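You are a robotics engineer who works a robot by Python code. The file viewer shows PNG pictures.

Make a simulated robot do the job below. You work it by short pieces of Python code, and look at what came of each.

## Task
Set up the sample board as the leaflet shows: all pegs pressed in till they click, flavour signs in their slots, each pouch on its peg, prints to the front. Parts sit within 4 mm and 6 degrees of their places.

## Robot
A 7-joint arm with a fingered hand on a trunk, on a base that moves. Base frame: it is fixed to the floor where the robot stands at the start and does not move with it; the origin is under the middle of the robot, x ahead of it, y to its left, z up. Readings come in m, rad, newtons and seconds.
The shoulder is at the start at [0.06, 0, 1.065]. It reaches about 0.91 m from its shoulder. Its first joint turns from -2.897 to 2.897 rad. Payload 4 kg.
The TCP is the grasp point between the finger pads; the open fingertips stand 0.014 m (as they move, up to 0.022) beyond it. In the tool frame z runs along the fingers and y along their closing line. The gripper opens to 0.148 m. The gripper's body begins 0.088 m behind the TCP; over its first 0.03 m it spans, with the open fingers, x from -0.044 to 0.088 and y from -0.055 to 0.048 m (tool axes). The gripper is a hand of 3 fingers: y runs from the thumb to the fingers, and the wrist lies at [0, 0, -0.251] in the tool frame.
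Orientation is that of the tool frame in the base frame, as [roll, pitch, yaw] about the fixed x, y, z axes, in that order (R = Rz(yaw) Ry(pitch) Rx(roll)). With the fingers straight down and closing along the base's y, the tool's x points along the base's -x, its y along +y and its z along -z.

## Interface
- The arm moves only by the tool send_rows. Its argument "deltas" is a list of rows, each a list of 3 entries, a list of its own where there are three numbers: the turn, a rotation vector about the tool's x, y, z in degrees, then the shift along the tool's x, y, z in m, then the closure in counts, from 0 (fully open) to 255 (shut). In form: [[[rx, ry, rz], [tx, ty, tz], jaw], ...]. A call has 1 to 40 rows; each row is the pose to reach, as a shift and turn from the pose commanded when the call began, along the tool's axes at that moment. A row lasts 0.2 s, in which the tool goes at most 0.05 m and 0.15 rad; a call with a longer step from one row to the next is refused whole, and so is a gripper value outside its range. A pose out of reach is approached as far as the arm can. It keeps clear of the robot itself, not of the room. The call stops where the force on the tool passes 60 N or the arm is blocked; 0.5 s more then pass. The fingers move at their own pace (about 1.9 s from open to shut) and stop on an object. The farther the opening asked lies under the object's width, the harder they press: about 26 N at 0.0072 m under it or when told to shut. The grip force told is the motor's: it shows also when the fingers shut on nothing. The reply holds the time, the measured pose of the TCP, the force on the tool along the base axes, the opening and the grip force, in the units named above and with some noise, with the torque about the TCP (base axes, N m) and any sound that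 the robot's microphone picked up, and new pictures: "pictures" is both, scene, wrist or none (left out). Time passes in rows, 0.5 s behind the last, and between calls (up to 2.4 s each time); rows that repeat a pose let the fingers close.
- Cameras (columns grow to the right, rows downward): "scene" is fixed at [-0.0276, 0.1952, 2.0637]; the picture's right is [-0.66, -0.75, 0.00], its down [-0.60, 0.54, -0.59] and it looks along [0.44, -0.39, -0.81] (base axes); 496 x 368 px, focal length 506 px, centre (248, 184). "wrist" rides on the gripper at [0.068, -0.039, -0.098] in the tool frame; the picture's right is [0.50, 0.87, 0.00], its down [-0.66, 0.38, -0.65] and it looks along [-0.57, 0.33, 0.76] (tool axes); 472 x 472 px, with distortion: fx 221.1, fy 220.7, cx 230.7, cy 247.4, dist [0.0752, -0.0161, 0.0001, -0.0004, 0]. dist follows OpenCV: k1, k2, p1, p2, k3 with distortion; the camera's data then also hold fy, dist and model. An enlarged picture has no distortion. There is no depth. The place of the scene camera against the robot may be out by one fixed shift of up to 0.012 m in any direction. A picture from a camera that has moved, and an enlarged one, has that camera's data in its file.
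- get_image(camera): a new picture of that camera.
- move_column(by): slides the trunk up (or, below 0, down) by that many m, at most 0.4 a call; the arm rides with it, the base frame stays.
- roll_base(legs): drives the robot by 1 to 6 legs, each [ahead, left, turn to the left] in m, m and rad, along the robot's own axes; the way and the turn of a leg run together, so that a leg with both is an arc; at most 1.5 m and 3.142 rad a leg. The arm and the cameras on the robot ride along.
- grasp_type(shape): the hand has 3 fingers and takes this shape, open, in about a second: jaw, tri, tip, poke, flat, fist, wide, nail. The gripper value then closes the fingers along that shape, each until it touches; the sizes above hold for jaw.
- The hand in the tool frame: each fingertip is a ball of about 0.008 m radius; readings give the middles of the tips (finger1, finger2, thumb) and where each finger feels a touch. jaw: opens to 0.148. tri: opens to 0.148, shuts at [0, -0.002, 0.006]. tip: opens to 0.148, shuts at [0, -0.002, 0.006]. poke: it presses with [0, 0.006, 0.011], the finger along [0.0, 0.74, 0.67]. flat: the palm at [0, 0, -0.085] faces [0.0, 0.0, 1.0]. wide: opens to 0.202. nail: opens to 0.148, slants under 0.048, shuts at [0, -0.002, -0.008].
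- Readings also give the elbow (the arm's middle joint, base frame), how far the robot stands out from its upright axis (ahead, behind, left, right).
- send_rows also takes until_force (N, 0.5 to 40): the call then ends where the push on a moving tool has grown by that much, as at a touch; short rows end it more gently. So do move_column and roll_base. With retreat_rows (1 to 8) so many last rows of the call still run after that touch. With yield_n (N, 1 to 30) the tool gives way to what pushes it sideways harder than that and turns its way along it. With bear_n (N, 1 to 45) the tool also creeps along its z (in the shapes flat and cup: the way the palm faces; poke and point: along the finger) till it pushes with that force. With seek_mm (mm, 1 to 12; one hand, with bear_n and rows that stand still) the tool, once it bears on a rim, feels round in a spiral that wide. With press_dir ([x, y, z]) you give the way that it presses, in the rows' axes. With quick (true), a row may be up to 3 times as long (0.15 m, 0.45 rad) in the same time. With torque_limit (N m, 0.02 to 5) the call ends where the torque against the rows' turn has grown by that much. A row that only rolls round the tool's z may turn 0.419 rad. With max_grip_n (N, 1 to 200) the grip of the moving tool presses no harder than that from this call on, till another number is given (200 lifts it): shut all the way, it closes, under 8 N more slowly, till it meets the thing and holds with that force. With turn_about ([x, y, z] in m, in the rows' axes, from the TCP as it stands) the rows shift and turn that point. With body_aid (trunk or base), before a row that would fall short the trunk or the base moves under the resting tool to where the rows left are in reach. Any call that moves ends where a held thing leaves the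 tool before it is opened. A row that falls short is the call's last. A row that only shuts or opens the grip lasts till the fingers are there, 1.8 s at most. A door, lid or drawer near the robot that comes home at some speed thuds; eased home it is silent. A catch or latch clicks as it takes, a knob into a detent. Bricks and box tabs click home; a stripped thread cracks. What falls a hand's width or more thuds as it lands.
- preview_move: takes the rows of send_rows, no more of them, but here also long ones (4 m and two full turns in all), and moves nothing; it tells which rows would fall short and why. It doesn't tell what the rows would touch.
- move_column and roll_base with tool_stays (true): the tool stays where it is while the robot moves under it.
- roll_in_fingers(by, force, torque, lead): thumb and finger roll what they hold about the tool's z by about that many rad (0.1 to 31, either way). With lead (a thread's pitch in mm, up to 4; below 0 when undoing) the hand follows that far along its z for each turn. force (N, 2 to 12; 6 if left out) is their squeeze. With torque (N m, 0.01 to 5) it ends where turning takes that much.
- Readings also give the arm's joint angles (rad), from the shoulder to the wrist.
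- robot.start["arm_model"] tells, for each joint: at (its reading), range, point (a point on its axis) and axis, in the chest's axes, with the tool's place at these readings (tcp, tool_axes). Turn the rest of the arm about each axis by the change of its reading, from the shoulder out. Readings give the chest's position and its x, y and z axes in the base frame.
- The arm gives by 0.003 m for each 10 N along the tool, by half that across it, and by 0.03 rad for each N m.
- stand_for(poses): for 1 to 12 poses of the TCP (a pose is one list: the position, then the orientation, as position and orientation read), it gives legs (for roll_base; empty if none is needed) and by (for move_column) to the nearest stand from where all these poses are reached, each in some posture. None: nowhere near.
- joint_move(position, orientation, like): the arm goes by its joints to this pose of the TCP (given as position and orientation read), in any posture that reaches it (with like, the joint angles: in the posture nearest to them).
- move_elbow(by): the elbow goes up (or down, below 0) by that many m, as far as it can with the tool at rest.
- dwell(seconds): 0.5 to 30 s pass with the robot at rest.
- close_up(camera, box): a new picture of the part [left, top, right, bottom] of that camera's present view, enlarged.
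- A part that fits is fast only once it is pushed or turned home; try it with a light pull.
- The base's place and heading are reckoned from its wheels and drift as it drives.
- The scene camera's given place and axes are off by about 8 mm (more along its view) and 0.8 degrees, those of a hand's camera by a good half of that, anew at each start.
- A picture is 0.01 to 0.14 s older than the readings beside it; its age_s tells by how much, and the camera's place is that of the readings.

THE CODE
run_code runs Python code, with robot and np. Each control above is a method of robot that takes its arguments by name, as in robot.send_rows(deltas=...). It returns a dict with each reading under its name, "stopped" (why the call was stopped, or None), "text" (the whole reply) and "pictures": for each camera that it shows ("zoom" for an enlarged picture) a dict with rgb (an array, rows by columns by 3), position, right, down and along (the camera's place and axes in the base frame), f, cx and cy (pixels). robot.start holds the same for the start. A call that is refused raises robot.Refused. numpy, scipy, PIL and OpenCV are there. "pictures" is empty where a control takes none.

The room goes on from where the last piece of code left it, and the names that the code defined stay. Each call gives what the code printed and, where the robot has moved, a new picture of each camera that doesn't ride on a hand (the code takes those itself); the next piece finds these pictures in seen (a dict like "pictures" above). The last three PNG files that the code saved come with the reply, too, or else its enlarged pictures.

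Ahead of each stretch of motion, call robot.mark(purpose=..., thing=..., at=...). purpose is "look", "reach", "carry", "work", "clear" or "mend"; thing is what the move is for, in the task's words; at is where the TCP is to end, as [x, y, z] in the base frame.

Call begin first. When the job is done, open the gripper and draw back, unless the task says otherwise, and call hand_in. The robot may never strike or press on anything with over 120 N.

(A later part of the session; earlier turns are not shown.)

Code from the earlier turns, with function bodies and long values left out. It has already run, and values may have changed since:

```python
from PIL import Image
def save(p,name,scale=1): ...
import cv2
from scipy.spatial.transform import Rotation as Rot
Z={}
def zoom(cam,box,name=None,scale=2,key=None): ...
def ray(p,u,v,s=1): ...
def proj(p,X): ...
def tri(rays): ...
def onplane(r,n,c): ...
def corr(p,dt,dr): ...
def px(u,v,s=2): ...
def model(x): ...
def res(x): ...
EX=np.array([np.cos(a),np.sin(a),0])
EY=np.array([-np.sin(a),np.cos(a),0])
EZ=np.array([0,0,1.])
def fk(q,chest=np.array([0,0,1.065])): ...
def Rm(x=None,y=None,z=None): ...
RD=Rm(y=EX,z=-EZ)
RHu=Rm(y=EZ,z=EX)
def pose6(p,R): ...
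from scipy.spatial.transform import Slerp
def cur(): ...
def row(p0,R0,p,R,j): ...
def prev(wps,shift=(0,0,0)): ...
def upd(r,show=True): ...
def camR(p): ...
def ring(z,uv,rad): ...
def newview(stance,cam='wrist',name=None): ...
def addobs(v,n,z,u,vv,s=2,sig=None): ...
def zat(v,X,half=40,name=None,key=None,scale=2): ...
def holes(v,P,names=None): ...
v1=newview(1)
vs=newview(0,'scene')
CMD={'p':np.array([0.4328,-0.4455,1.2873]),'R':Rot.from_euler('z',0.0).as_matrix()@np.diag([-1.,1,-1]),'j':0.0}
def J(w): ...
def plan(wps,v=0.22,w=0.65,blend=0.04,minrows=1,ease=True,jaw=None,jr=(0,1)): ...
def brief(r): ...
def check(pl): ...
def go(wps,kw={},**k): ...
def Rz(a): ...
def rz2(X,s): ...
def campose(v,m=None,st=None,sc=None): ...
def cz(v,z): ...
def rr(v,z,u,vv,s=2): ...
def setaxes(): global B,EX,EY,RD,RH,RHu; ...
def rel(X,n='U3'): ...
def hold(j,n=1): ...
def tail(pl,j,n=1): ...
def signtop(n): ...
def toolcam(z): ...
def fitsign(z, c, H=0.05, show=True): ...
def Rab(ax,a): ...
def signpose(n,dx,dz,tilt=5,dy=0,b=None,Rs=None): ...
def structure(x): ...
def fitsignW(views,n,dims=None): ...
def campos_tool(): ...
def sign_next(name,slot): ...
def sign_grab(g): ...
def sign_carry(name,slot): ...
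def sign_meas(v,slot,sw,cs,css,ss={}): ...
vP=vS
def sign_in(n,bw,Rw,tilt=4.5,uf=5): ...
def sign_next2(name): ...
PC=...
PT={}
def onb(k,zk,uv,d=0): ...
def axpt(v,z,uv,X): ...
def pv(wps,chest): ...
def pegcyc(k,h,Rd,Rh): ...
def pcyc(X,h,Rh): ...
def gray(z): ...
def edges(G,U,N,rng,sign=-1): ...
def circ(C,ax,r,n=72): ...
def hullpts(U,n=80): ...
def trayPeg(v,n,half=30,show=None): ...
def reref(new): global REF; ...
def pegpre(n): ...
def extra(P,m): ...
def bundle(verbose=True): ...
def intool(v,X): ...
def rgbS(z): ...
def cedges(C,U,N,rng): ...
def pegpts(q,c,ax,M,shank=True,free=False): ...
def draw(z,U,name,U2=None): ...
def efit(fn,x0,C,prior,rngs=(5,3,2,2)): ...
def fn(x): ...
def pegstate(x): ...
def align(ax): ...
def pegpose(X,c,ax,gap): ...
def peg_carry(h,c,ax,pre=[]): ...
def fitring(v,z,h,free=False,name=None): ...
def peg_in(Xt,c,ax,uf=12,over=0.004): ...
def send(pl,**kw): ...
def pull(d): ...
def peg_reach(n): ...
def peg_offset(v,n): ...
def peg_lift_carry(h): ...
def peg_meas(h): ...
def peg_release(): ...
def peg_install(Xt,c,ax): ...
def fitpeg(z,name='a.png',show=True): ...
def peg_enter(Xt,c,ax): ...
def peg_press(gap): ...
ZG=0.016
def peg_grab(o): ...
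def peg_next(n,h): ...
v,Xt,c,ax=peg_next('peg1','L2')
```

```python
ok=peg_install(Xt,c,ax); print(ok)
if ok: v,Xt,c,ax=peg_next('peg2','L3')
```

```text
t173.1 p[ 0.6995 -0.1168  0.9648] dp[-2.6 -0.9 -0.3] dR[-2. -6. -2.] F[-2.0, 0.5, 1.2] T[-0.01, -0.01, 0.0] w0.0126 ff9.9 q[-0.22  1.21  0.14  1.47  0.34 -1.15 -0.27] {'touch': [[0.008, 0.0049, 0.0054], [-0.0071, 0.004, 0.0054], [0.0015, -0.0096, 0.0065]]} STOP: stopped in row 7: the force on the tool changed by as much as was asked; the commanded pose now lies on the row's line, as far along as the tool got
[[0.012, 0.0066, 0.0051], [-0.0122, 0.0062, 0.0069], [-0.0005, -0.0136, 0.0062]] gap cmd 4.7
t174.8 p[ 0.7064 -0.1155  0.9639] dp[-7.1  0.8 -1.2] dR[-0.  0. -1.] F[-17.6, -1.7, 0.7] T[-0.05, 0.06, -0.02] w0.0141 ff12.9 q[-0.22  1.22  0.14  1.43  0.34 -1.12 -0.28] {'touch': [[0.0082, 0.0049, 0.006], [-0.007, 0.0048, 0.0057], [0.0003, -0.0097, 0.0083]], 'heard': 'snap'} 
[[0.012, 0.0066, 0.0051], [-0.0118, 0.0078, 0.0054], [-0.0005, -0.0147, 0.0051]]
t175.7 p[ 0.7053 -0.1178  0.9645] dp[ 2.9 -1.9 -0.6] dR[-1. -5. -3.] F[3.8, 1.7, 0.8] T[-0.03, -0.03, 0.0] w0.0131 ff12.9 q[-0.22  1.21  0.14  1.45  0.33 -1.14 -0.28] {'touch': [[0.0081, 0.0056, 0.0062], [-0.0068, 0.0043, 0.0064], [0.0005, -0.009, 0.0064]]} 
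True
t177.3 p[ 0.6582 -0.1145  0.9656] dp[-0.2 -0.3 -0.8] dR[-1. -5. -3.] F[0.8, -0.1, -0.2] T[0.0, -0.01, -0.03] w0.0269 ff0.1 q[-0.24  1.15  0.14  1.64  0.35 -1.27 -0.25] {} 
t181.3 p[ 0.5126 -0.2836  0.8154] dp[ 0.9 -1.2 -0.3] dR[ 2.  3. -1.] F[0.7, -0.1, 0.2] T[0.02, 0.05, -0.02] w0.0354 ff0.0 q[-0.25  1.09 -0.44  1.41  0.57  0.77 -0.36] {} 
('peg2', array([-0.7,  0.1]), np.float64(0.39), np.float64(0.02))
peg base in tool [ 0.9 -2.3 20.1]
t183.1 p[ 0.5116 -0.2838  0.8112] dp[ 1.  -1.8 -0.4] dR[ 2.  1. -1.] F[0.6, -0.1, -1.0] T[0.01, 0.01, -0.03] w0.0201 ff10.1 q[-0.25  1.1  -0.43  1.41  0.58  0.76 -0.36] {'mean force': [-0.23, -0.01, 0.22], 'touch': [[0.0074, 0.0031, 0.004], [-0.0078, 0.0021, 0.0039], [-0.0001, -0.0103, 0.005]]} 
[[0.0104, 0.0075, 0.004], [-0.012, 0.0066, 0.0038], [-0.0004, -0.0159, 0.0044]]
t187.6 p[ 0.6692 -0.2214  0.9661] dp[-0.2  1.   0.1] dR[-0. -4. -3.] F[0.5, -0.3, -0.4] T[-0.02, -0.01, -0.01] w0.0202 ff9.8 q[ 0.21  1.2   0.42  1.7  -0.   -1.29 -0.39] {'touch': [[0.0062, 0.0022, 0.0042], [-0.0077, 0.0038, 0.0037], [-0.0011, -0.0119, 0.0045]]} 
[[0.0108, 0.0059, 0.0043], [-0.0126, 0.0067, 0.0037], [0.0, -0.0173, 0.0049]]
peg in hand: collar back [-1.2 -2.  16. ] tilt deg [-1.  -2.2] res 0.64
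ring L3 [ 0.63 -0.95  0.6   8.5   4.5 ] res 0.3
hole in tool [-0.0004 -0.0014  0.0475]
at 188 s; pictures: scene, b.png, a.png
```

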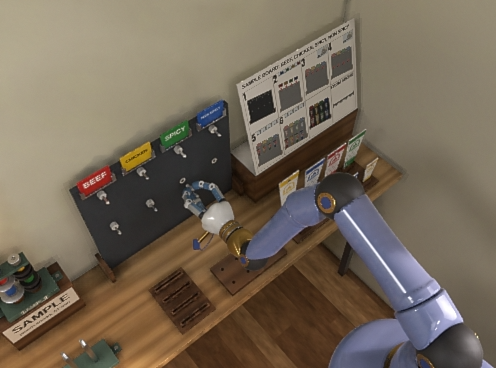

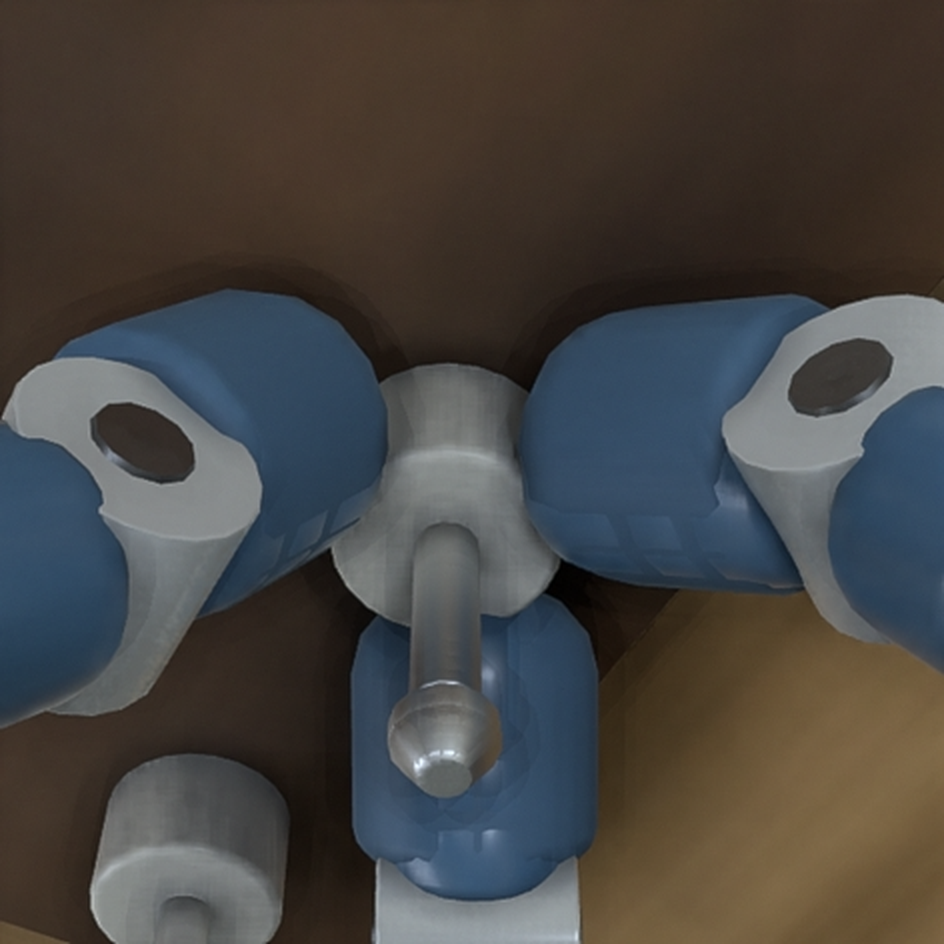

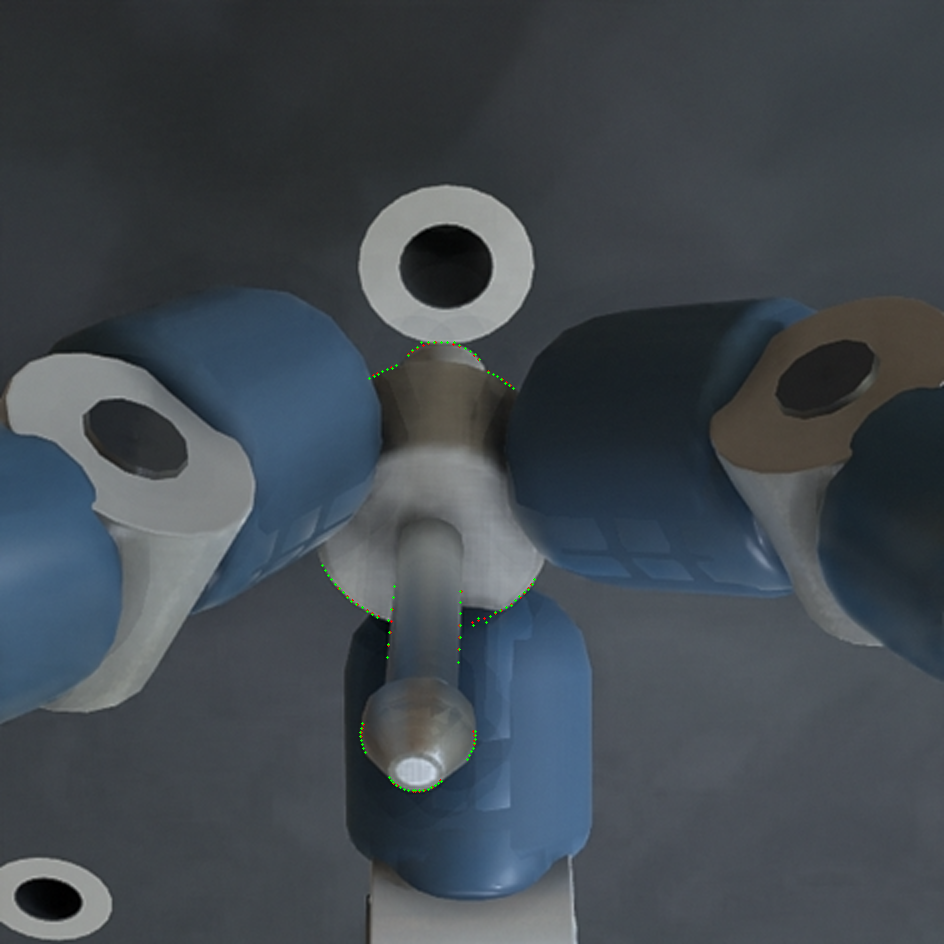

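```python
ok=peg_install(Xt,c,ax); print(ok)
if ok: v,Xt,c,ax=peg_next('peg3','L4')
```

```text
t189.8 p[ 0.696  -0.2219  0.9678] dp[-3.1  0.4  0.3] dR[-1. -2. -3.] F[-1.1, -1.0, 0.4] T[0.01, -0.03, 0.02] w0.0207 ff9.7 q[ 0.19  1.2   0.43  1.6   0.05 -1.18 -0.42] {'touch': [[0.0051, 0.0018, 0.0039], [-0.0079, 0.0026, 0.0045], [-0.0011, -0.0118, 0.0051]]} STOP: stopped in row 7: the force on the tool changed by as much as was asked; the commanded pose now lies on the row's line, as far along as the tool got
[[0.0107, 0.0052, 0.0037], [-0.0126, 0.0067, 0.0037], [0.0, -0.0173, 0.0049]] gap cmd 5.1
t191.6 p[ 0.7035 -0.2223  0.9678] dp[-7.   0.5  0.3] dR[-1.  4. -1.] F[-18.7, -1.8, 1.5] T[-0.01, 0.1, -0.03] w0.0206 ff12.9 q[ 0.18  1.21  0.43  1.56  0.05 -1.14 -0.42] {'touch': [[0.0066, 0.0021, 0.0033], [-0.0076, 0.0023, 0.004], [0.0005, -0.0136, 0.0073]], 'heard': 'snap'} 
[[0.0095, 0.0048, 0.0035], [-0.0121, 0.0061, 0.0033], [0.0, -0.0173, 0.0049]]
t192.6 p[ 0.7014 -0.2231  0.9678] dp[ 2.6 -0.8  0.3] dR[ 1. -1.  1.] F[3.3, 0.6, 0.3] T[-0.04, -0.03, -0.02] w0.0190 ff13.5 q[ 0.19  1.21  0.43  1.58  0.05 -1.16 -0.41] {'touch': [[0.0055, 0.0026, 0.0045], [-0.0083, 0.0029, 0.0033], [-0.001, -0.0105, 0.0054]]} 
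True
t194.3 p[ 0.6563 -0.2197  0.9654] dp[ 1.4  0.9 -1. ] dR[-1. -1. -3.] F[0.8, 0.2, -0.5] T[0.01, 0.01, 0.02] w0.0276 ff0.1 q[ 0.2   1.16  0.42  1.77  0.05 -1.3  -0.4 ] {} 
t197.8 p[ 0.5105 -0.3323  0.8169] dp[0.7 0.1 1.2] dR[-2. -3. -0.] F[-1.4, 0.4, 0.0] T[0.02, 0.0, 0.02] w0.0368 ff0.0 q[-0.17  1.1  -0.46  1.41  0.6   0.78 -0.46] {} 
('peg3', array([0.2, 0.5]), np.float64(0.32), np.float64(-0.0))
peg base in tool [-0.3 -2.3 21.5]
t200.1 p[ 0.5086 -0.332   0.8116] dp[-0.4  0.7  0.9] dR[-0. -4. -0.] F[-1.1, 0.2, 1.7] T[-0.01, 0.02, 0.0] w0.0136 ff10.8 q[-0.17  1.11 -0.46  1.41  0.6   0.76 -0.47] {'mean force': [-0.57, 0.01, 1.5], 'touch': [[0.006, 0.0038, 0.0057], [-0.0072, 0.0035, 0.0059], [-0.0004, -0.0098, 0.0068]]} 
[[0.0124, 0.0075, 0.0054], [-0.0122, 0.0071, 0.0061], [-0.0002, -0.0143, 0.006]]
t204.5 p[ 0.6642 -0.3308  0.9662] dp[-1.  -0.5  0.2] dR[ 2. -1.  3.] F[-0.1, -0.5, -0.5] T[-0.01, -0.01, -0.02] w0.0136 ff9.9 q[ 0.74  1.39  0.8   1.72 -0.4  -1.11 -0.66] {'touch': [[0.0061, 0.0037, 0.0059], [-0.0072, 0.0044, 0.0052], [-0.0003, -0.0099, 0.0058]]} 
[[0.0119, 0.0065, 0.0048], [-0.0125, 0.0069, 0.0053], [-0.0002, -0.0143, 0.006]]
peg in hand: collar back [-0.3 -0.6 16.4] tilt deg [ 0.3 -0.5] res 0.41
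ring L4 [ 1.32 -0.21 -0.47  8.5   4.51] res 0.3
hole in tool [-0.0004 -0.001   0.0476]
at 204 s; pictures: scene, b.png, a.png
```

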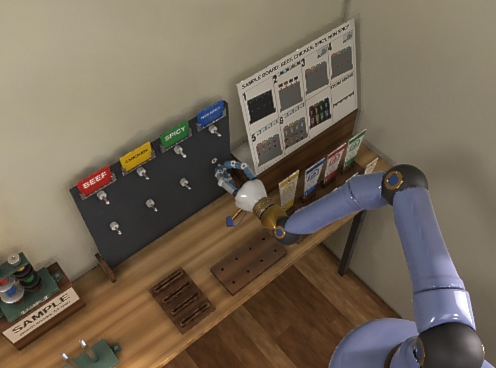

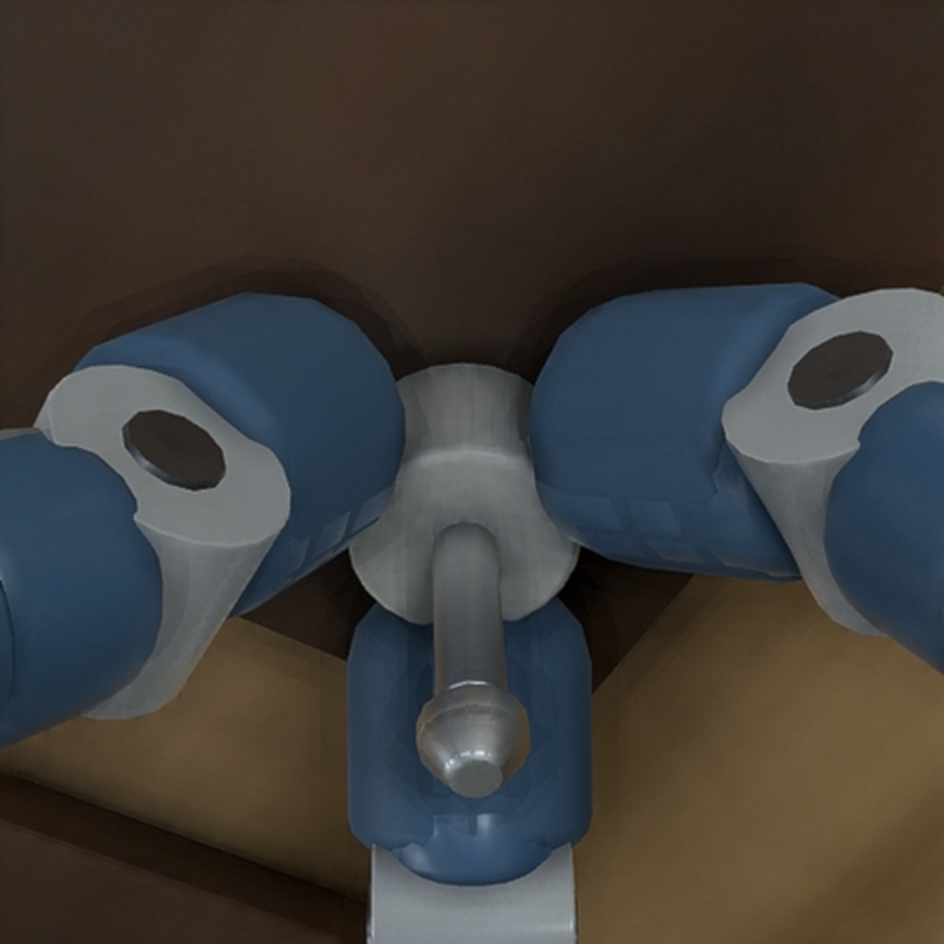

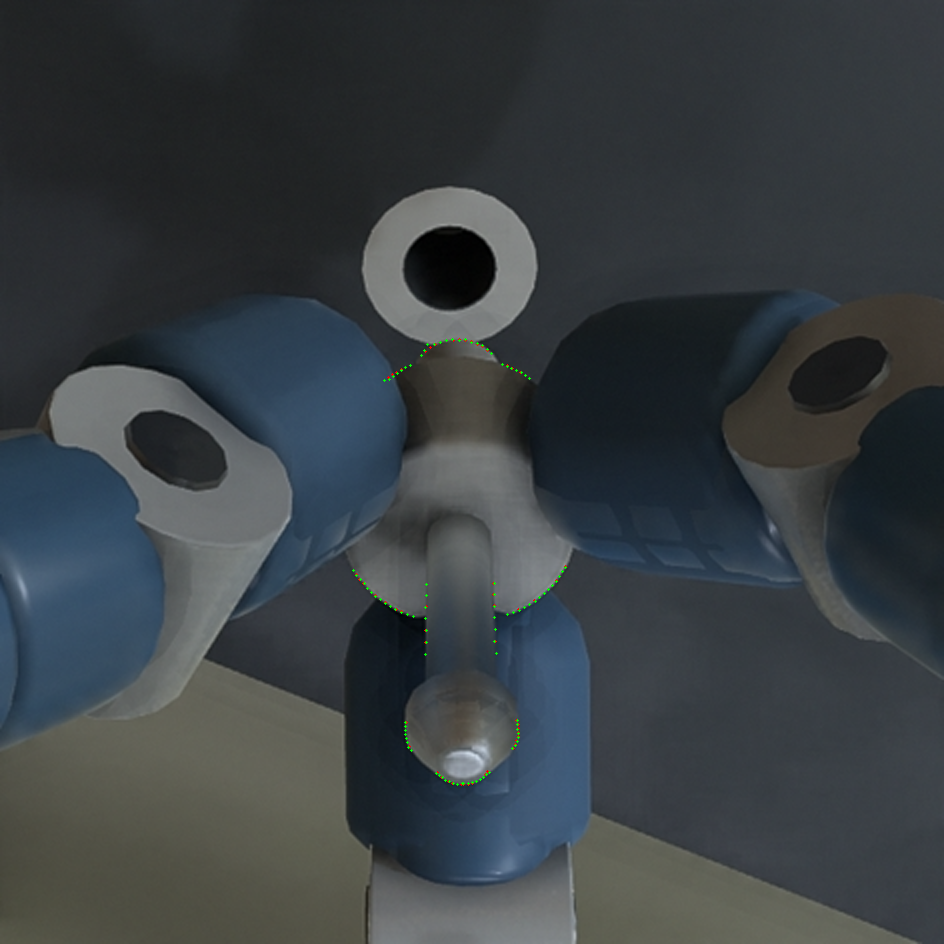

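```python
ok=peg_install(Xt,c,ax); print(ok)
if ok:
    r=peg_release(); print(r['elbow'])
    zoom('scene',[325,75,365,125],'b.png',key='s_above'); zoom('scene',[295,90,340,135],'c.png')
    P=bundle(); setaxes()
```

```text
t206.7 p[ 0.6903 -0.3313  0.9657] dp[-4.2  0.3  0.1] dR[ 2.  4. -3.] F[-1.4, 0.0, 1.0] T[0.01, -0.02, 0.01] w0.0141 ff10.4 q[ 0.69  1.4   0.8   1.61 -0.38 -1.04 -0.64] {'touch': [[0.0075, 0.0039, 0.0057], [-0.0074, 0.0035, 0.0052], [0.0009, -0.0102, 0.006]]} STOP: stopped in row 7: the force on the tool changed by as much as was asked; the commanded pose now lies on the row's line, as far along as the tool got
[[0.0119, 0.0065, 0.0048], [-0.0105, 0.0075, 0.0054], [-0.0002, -0.0143, 0.006]] gap cmd 4.2
t208.1 p[ 0.6981 -0.332   0.9655] dp[-7.9  0.1 -0.1] dR[ 2.  6. -3.] F[-17.4, -1.7, 0.1] T[-0.06, 0.09, -0.02] w0.0149 ff12.6 q[ 0.68  1.4   0.8   1.57 -0.37 -1.01 -0.64] {'touch': [[0.0077, 0.005, 0.0058], [-0.0072, 0.0036, 0.005], [0.0003, -0.012, 0.008]], 'heard': 'snap'} 
[[0.0119, 0.0065, 0.0048], [-0.0105, 0.0075, 0.0054], [0.0003, -0.0146, 0.005]]
t208.9 p[ 0.697  -0.3313  0.9659] dp[2.  0.4 0.3] dR[ 0.  4. -3.] F[4.6, -0.9, 1.2] T[-0.01, 0.0, -0.02] w0.0144 ff13.5 q[ 0.68  1.4   0.79  1.59 -0.38 -1.03 -0.64] {'touch': [[0.0069, 0.0043, 0.0053], [-0.0073, 0.0042, 0.0053], [0.001, -0.0099, 0.0065]]} 
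True
t210.5 p[ 0.6512 -0.3306  0.9667] dp[ 0.2 -0.6  0.7] dR[ 2.  4. -3.] F[0.4, -0.1, -0.5] T[0.0, 0.0, 0.0] w0.0279 ff0.0 q[ 0.74  1.35  0.78  1.78 -0.38 -1.14 -0.65] {} 
[0.2308, -0.4768, 1.2062]
cost 84.4 n 564
s [ 0.725  -0.0079  1.0998 -0.0382  0.1081  0.135   0.5132 -0.1823  0.8286 -0.0379  0.05  ] 
 sd [0.0005 0.0006 0.0004 0.0014 0.0001 0.0001 0.0004 0.0005 0.0005 0.0015 0.0001]
m [-2.3432  0.1063  3.8235  4.452  -0.1251  8.5541] sd [0.2182 0.5119 0.3663 0.4897 0.802  0.8732]
e [[ 0.4  0.6 -0.3 -0.   0.1  0.3]
 [-0.3  0.2 -0.2  0.1  0.1 -0. ]
 [-0.3 -0.2  0.7 -0.1 -0.3 -0.1]]
[] [-0.4203 -0.5906  0.4663 -1.094 ]
at 211 s; pictures: scene, a.png, b.png, c.png
```

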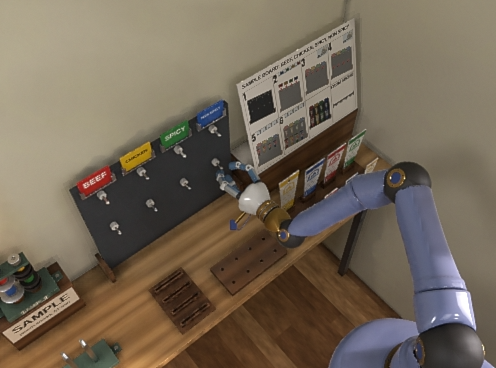

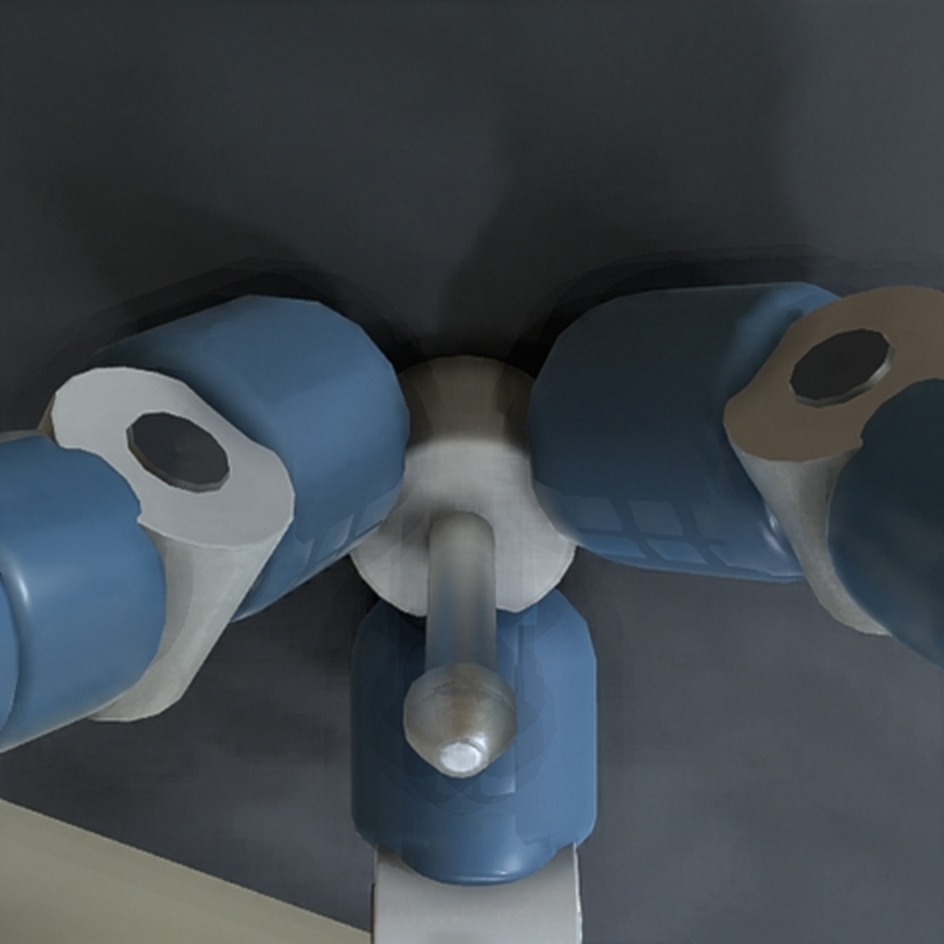

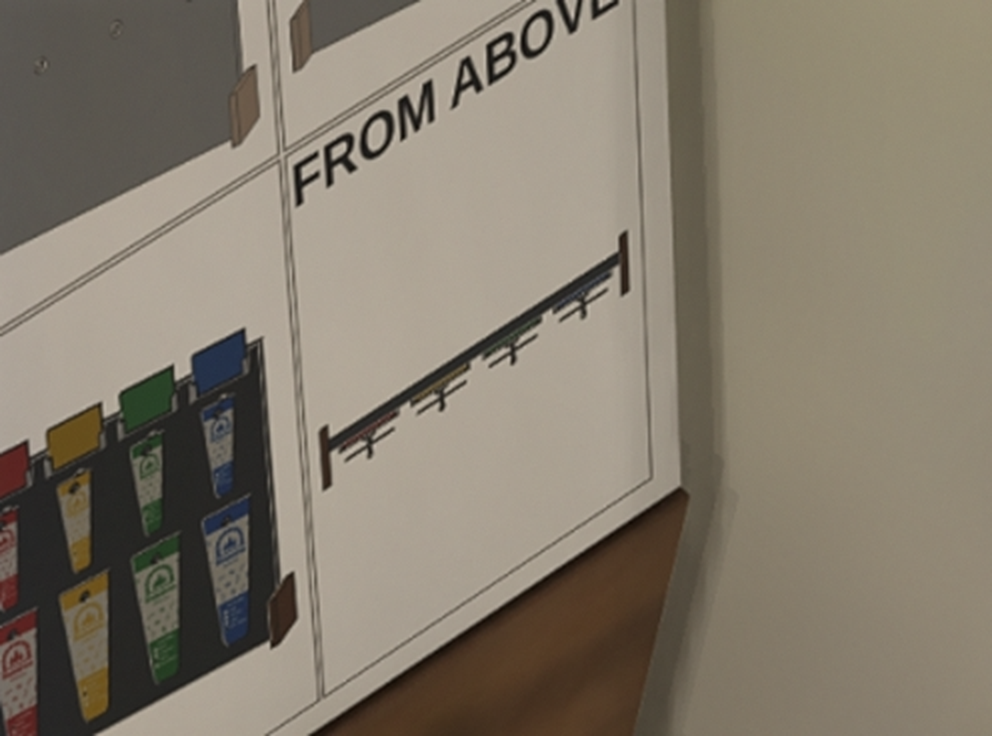

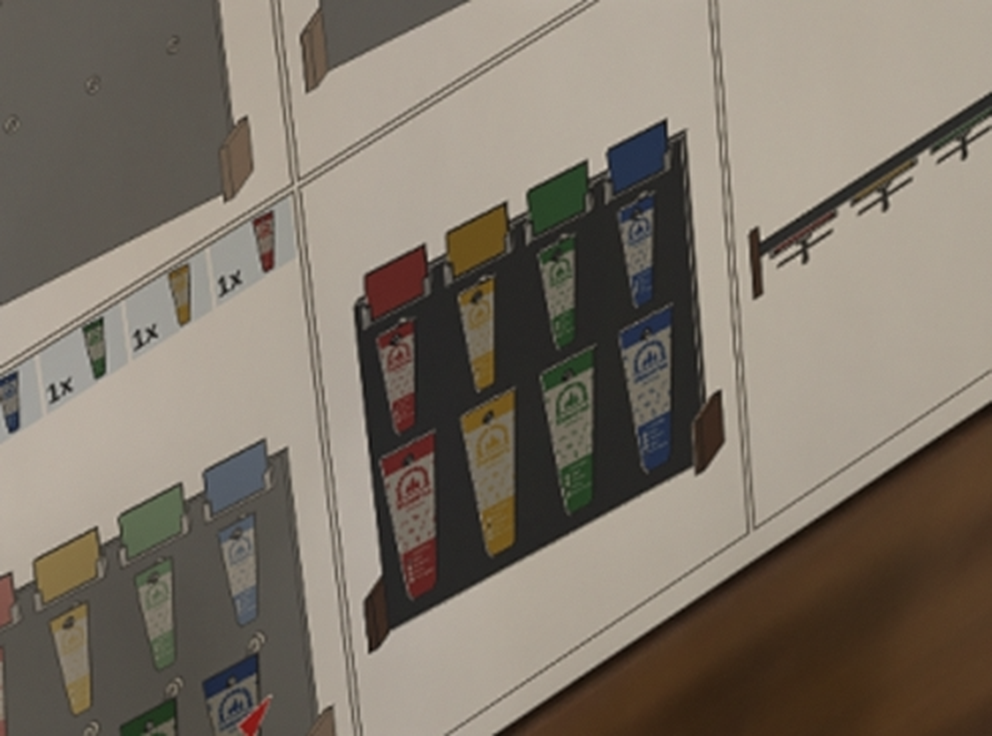

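```python
TL=np.array([0.7015,-0.4161,1.2064]); BL=np.array([0.6234,-0.4114,0.9154]); up=TL-BL; up-=EY*(up@EY); up/=np.linalg.norm(up); nrm=np.cross(up,EY)
def rect(v,z,name):
    q=cz(v,z); a=np.linspace(0.32,0.45,1560); b=np.linspace(0.10,0.05,600); A,Bv=np.meshgrid(a,b)
    X=BL-EY*A.reshape(-1,1)+up*Bv.reshape(-1,1); U=proj(q,X)-0.5
    im=cv2.remap(np.asarray(z['rgb']).astype(np.uint8),U[:,0].reshape(A.shape).astype(np.float32),U[:,1].reshape(A.shape).astype(np.float32),cv2.INTER_CUBIC)
    Image.fromarray(im).save(name); return im
im=rect(vs,Z['s_above'],'a.png')
z=Z['w1_p']; Image.fromarray(np.asarray(z['rgb']).astype(np.uint8)[215:265,0:50]).resize((800,800),Image.BICUBIC).save('b.png')
```

```text
at 211 s; pictures: a.png, b.png
```

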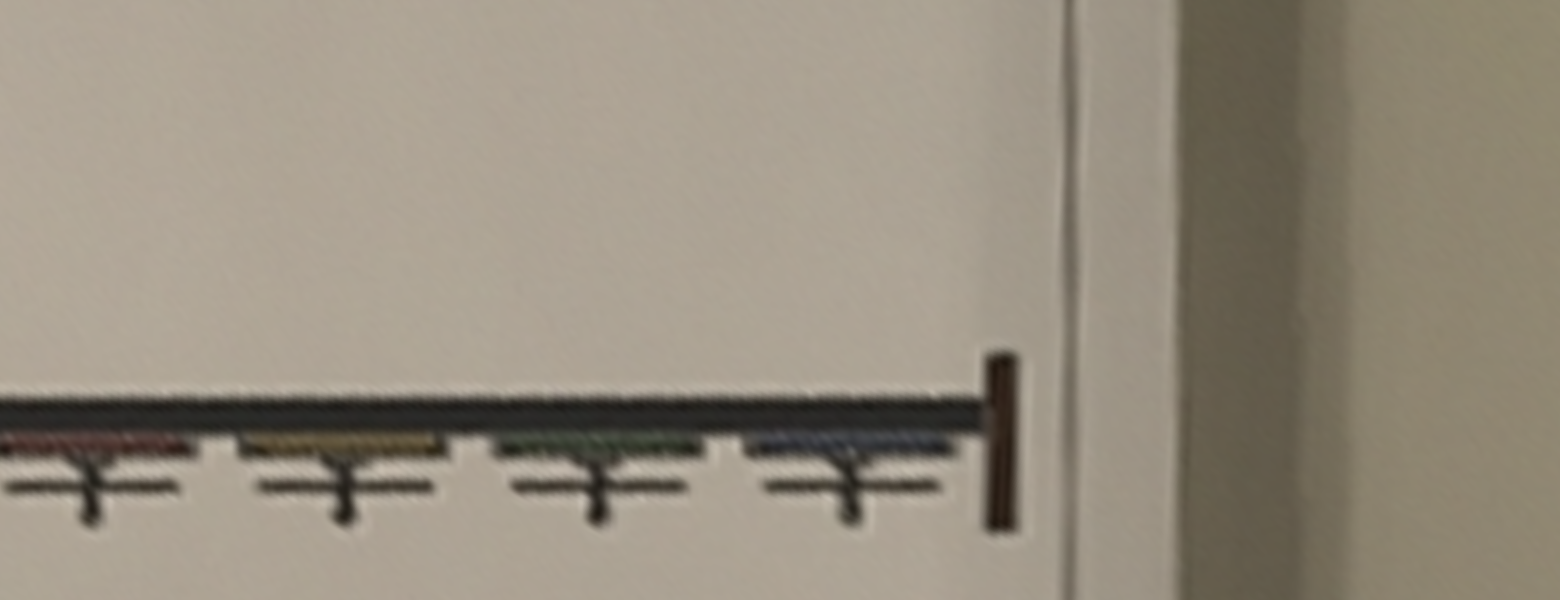

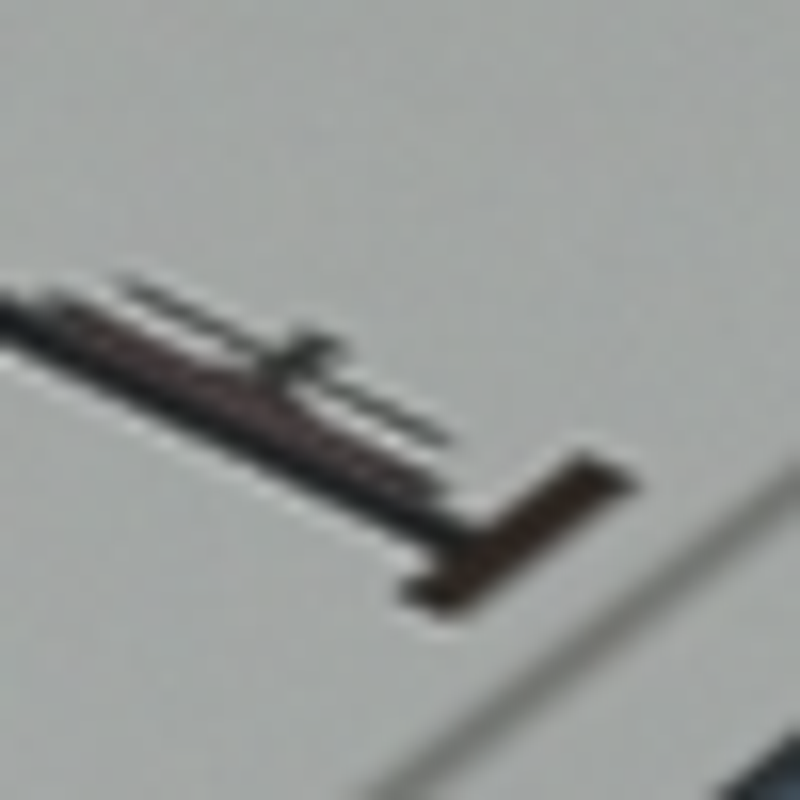

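```python
for k,cc in PC.items():
    X=[tri([rr(v1,'w1_p',*a),rr(vP,zk,*b)]) for a,zk,b in cc]; PT[k]=[x[0] for x in X]; print(k,[(x[0],x[1][0]) for x in X])
PT['ys']=[onb('gs','wP_b',uv) for uv in [(229,520),(232,663)]]; PT['gl'].append(onplane(rr(v1,'w1_p',42,154),EX,EX@PT['gl'][0])); print(PT['ys'])
RSd=Rm(x=EZ,y=-EY,z=EX)
def rollR(al): return Rab(EX,al)@RSd
print(rollR(0.093)[:,0])
top={k:(PT[k][0]+PT[k][1])/2-EX*0.0015 for k in PT}
g=top['ys']-EY*0.0095-EZ*0.046-EX*0.005; RG=rollR(0.093)
wp=[(CMD['p']+np.array([-0.10,-0.01,0.05]),Rab(EX,0.4)@RHu),(np.array([0.44,-0.47,1.05]),Rab(EX,1.1)@RHu),(g-EX*0.07+EZ*0.08,RG),(g-EX*0.05,RG)]
pl=plan(wp,blend=0.06,jaw=J(0.078)); print(len(pl),check(pl))
for k in (0,5,10,15,20): print(pl[min(k,len(pl)-1)][0])
zoom('scene',[270,115,400,245],'a.png',key='s_p2')
```

```text
gs [(array([ 0.4509, -0.422 ,  0.9011]), 0.2), (array([ 0.4491, -0.4706,  0.9006]), 0.1)]
rs [(array([ 0.4474, -0.508 ,  0.9009]), 0.4), (array([ 0.4459, -0.5563,  0.9011]), 0.1)]
bs [(array([ 0.4443, -0.5934,  0.901 ]), 0.4), (array([ 0.4425, -0.6426,  0.9009]), 0.0)]
yl [(array([ 0.5377, -0.4129,  0.9575]), 0.4), (array([ 0.5353, -0.4858,  0.9574]), 0.2)]
bl [(array([ 0.5196, -0.4992,  0.9568]), 0.2), (array([ 0.5173, -0.5715,  0.9576]), 0.4)]
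rl [(array([ 0.5163, -0.5849,  0.9575]), 0.4), (array([ 0.5141, -0.6573,  0.9576]), 0.1)]
gl [(array([ 0.5137, -0.6703,  0.9582]), 0.0)]
[array([ 0.441 , -0.6804,  0.9008]), array([ 0.4392, -0.7287,  0.901 ])]
[-0.0035 -0.0928  0.9957]
19 True
[ 0.6404 -0.3314  0.972 ]
[ 0.5145 -0.3831  1.0276]
[ 0.4254 -0.5162  1.0278]
[ 0.3693 -0.696   0.9373]
[ 0.3833 -0.7119  0.8549]
at 211 s; pictures: scene, a.png
```

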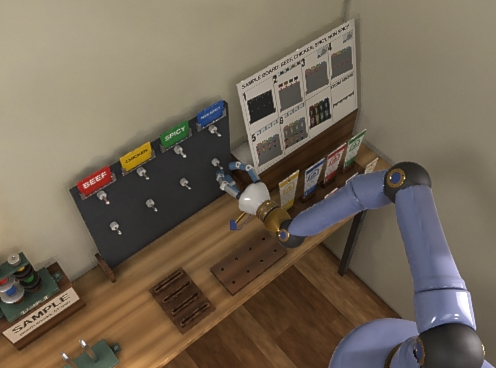

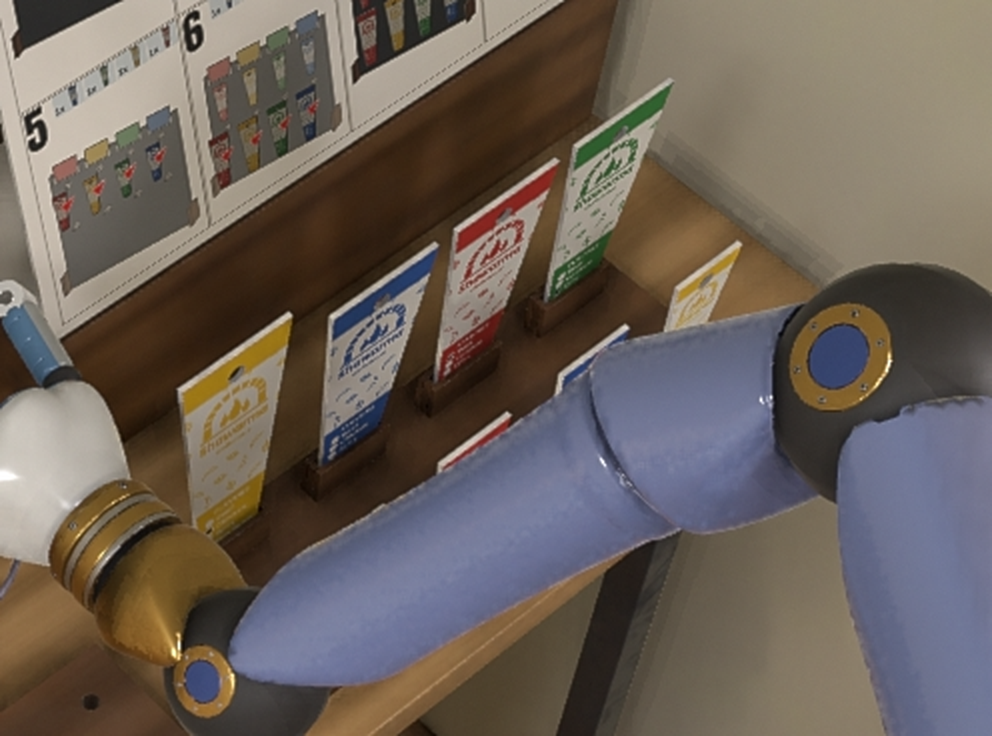

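```python
DIM={'s':dict(w=0.0485,H=0.116,t=0.0925,hd=0.0135,rh=0.005,d0=0.046),'l':dict(w=0.0725,H=0.173,t=0.094,hd=0.017,rh=0.005,d0=0.068)}
def cardpts(k,T,R=None,step=0.006):
    D=DIM[k[1]]; R=B if R is None else R; o=[]
    for d in np.linspace(0,D['H'],int(D['H']/step)):
        h=D['w']/2-D['t']*d
        for y in np.linspace(-h,h,int(2*h/step)+2): o.append(T+R@np.array([0,y,-d]))
    return np.array(o)
RACK={k:cardpts(k,top[k]) for k in top}; HUNG={}
def grid(o,u,v,step=0.008):
    a=np.linspace(0,1,int(np.linalg.norm(u)/step)+2); b=np.linspace(0,1,int(np.linalg.norm(v)/step)+2); return (o+a[:,None,None]*u+b[None,:,None]*v).reshape(-1,3)
U1=P['U1']
FIX={'board':grid(U1+EY*0.06+EZ*0.075-EX*0.002,-EY*0.445,-EZ*0.39),'leaflet':grid(BL,-EY*0.42,TL-BL),'box':np.r_[grid(BL-EZ*0.135,-EY*0.42,EZ*0.135),grid(BL-EZ*0.135,EX*0.12,EZ*0.135)],
 'table':grid(np.array([0.415,0.15,0.78]),-EY*0.98,EX*0.33,0.012),'tray':grid(P['peg4']+EY*0.025-EX*0.025-EZ*0.032,-EY*0.2,EX*0.1),'signrack':grid(np.array([0.445,0.008,0.80]),-EY*0.11,EX*0.16),
 'pegs':np.concatenate([P[h]-EX*np.linspace(0,0.037,8)[:,None] for h in('U1','U2','U3','U4','L1','L2','L3','L4')]),
 'holders':np.concatenate([grid(np.array([0.443 if k[1]=='s' else 0.518,top[k][1],0.804])+EX*(0.038*(top[k][1]+0.45))+EY*(0.02 if k[1]=='s' else 0.027),-EY*(0.04 if k[1]=='s' else 0.054),EX*0.014,0.004) for k in top])}
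def handsph(j):
    rt=(0.148*(1-j/255)+0.016)/2; rk=np.interp(rt,[0.008,0.03,0.082],[0.041,0.056,0.066])+0.003; S=[]
    for az in (30,150,-90):
        e=np.array([np.cos(np.radians(az)),np.sin(np.radians(az)),0]); ch=[e*rt+EZ*0.005,e*min(rt+0.016,0.086)-EZ*0.016,e*rk-EZ*0.046,e*0.038-EZ*0.09]
        for a,b,r_ in zip(ch[:-1],ch[1:],(0.0098,0.011,0.012)): S+=[np.r_[a+(b-a)*t,r_] for t in np.linspace(0,1,5)]
    S+=[np.r_[0,0,z,0.05] for z in np.linspace(-0.125,-0.29,8)]+[np.r_[0.068,-0.039,-0.105,0.024],np.r_[0.05,-0.03,-0.125,0.02]]
    return np.array(S)
from scipy.spatial import cKDTree
def clearance(pl,held=None,skip=(),wj=None):
    obs_={**FIX,**{'rack '+k:a for k,a in RACK.items()},**{'hung '+k:a for k,a in HUNG.items()}}; out={}
    full=[(CMD['p'],CMD['R'],CMD['j'])]+pl; pts=[]
    for (a,Ra,ja),(b,Rb,jb) in zip(full[:-1],full[1:]):
        for t in (0.33,0.66,1):
            p=a+(b-a)*t; R=Slerp([0,1],Rot.from_matrix([Ra,Rb]))(t).as_matrix(); S=handsph(wj if wj is not None else ja+(jb-ja)*t)
            if held is not None: S=np.r_[S,np.c_[held,np.full(len(held),0.002)]]
            pts.append(np.c_[S[:,:3]@R.T+p,S[:,3]])
    pts=np.concatenate(pts)
    for k,a in obs_.items():
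        if k in skip: continue
        d=cKDTree(a).query(pts[:,:3],distance_upper_bound=0.1)[0]-pts[:,3]
        if d.min()<0.025: out[k]=round(float(d.min())*1000,1)
    return out
g=top['gs']-EY*0.0095-EZ*0.046-EX*0.005
wp=[(CMD['p']+np.array([-0.13,0.0,0.02]),Rab(EX,0.6)@RHu),(np.array([0.405,-0.385,0.94]),Rab(EX,1.3)@RHu),(g-EX*0.05,RG)]
pl=plan(wp,blend=0.05,v=0.18,jaw=J(0.078),jr=(0.3,1)); print(len(pl),check(pl),clearance(pl))
```

```text
15 True {'table': 12.2, 'pegs': 20.1, 'rack gs': 21.8}
at 211 s; pictures: scene
```

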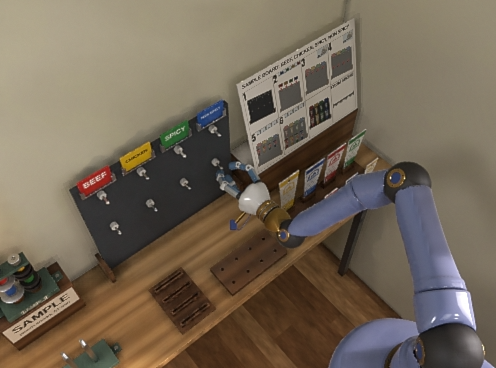

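```python
robot.mark(purpose='reach',thing='small spicy pouch',at=list(map(float,g)))
r=send(pl); print(r['fingertips'],r['elbow'])
vg=newview(2,name='b.png'); z=zoom('wrist',[130,70,340,300],'a.png',key='wg')
```

```text
t214.0 p[ 0.3925 -0.4538  0.8537] dp[-0.6 -0.2 -1.1] dR[-1. -6.  2.] F[-0.3, 0.3, 0.0] T[0.02, -0.01, 0.05] w0.0774 ff0.1 q[ 1.64  1.7   0.59  2.11 -1.27 -1.05  0.92] {} 
[[0.0418, 0.0223, 0.0053], [-0.0406, 0.0238, 0.0055], [0.0006, -0.0466, 0.0061]] [-0.0344, -0.5975, 1.0778]
at 214 s; pictures: scene, b.png, a.png
```

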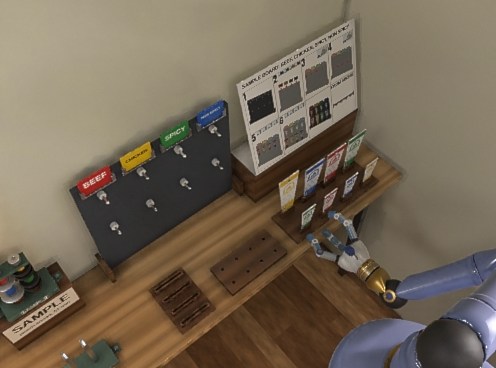

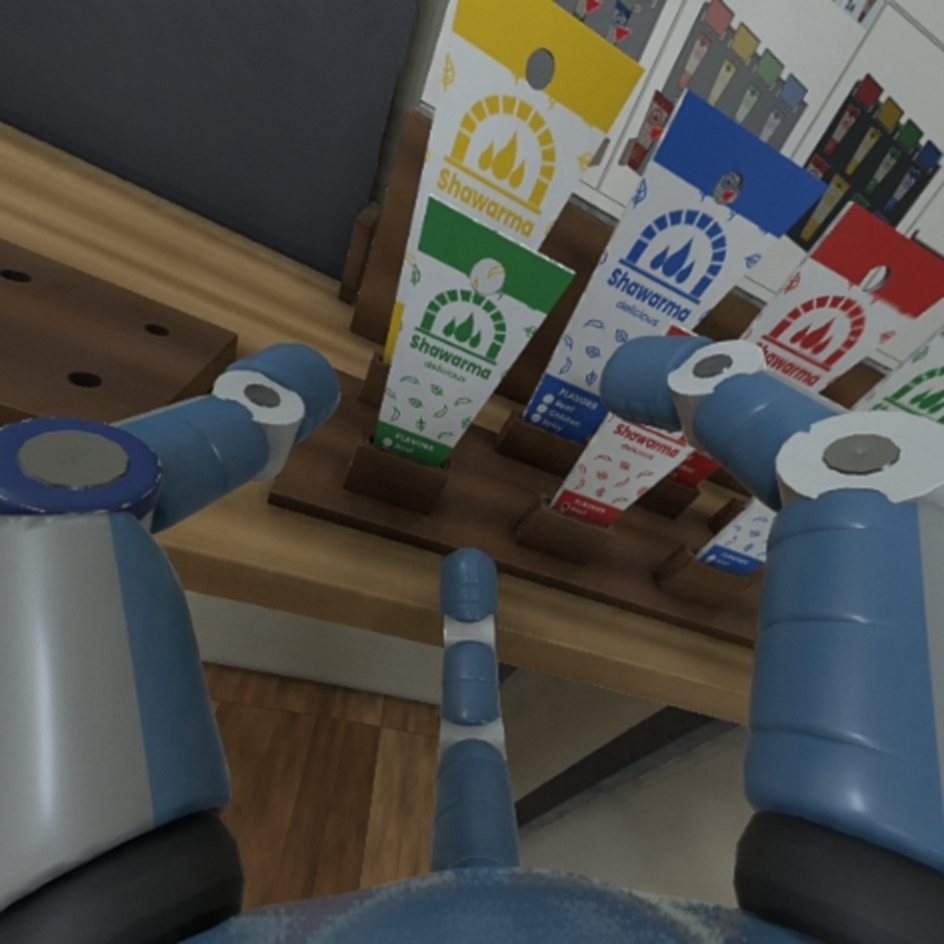

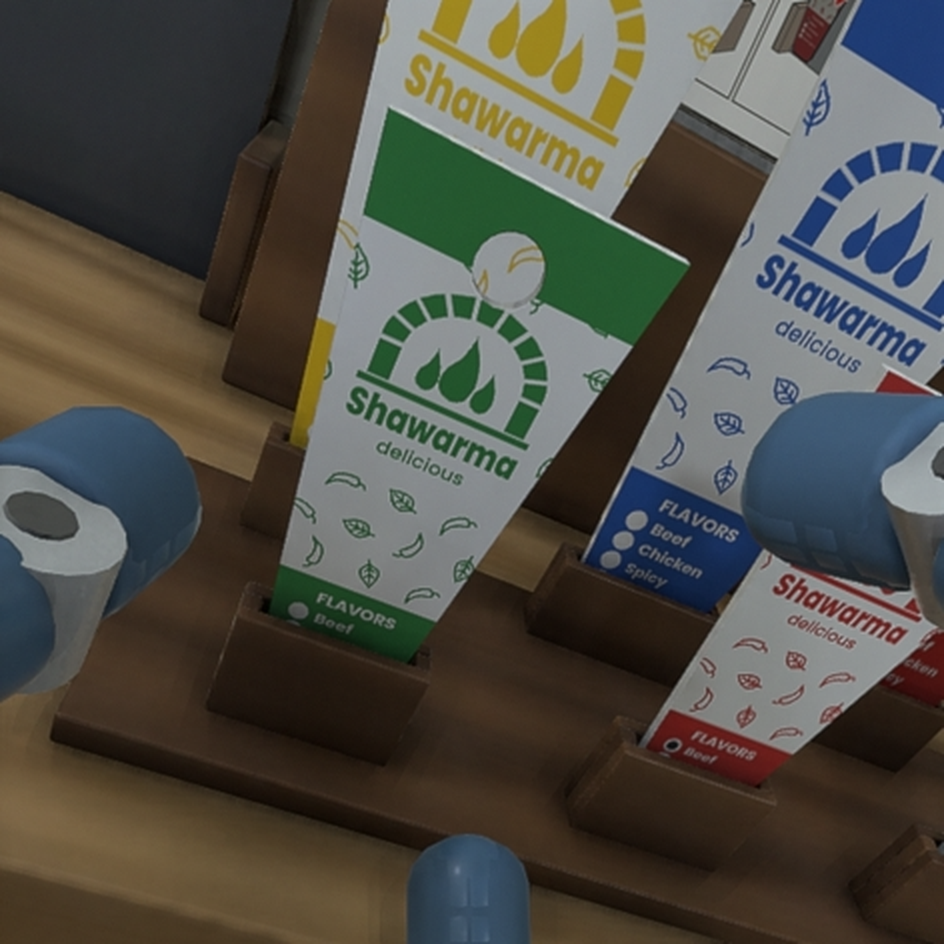

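```python
z=zoom('scene',[290,178,352,236],'a.png',key='s_g'); z=zoom('scene',[325,150,387,208],'b.png',key='s_g2'); z=zoom('wrist',[200,0,440,230],'c.png',key='wg2')
```

```text
at 214 s; pictures: a.png, b.png, c.png
```

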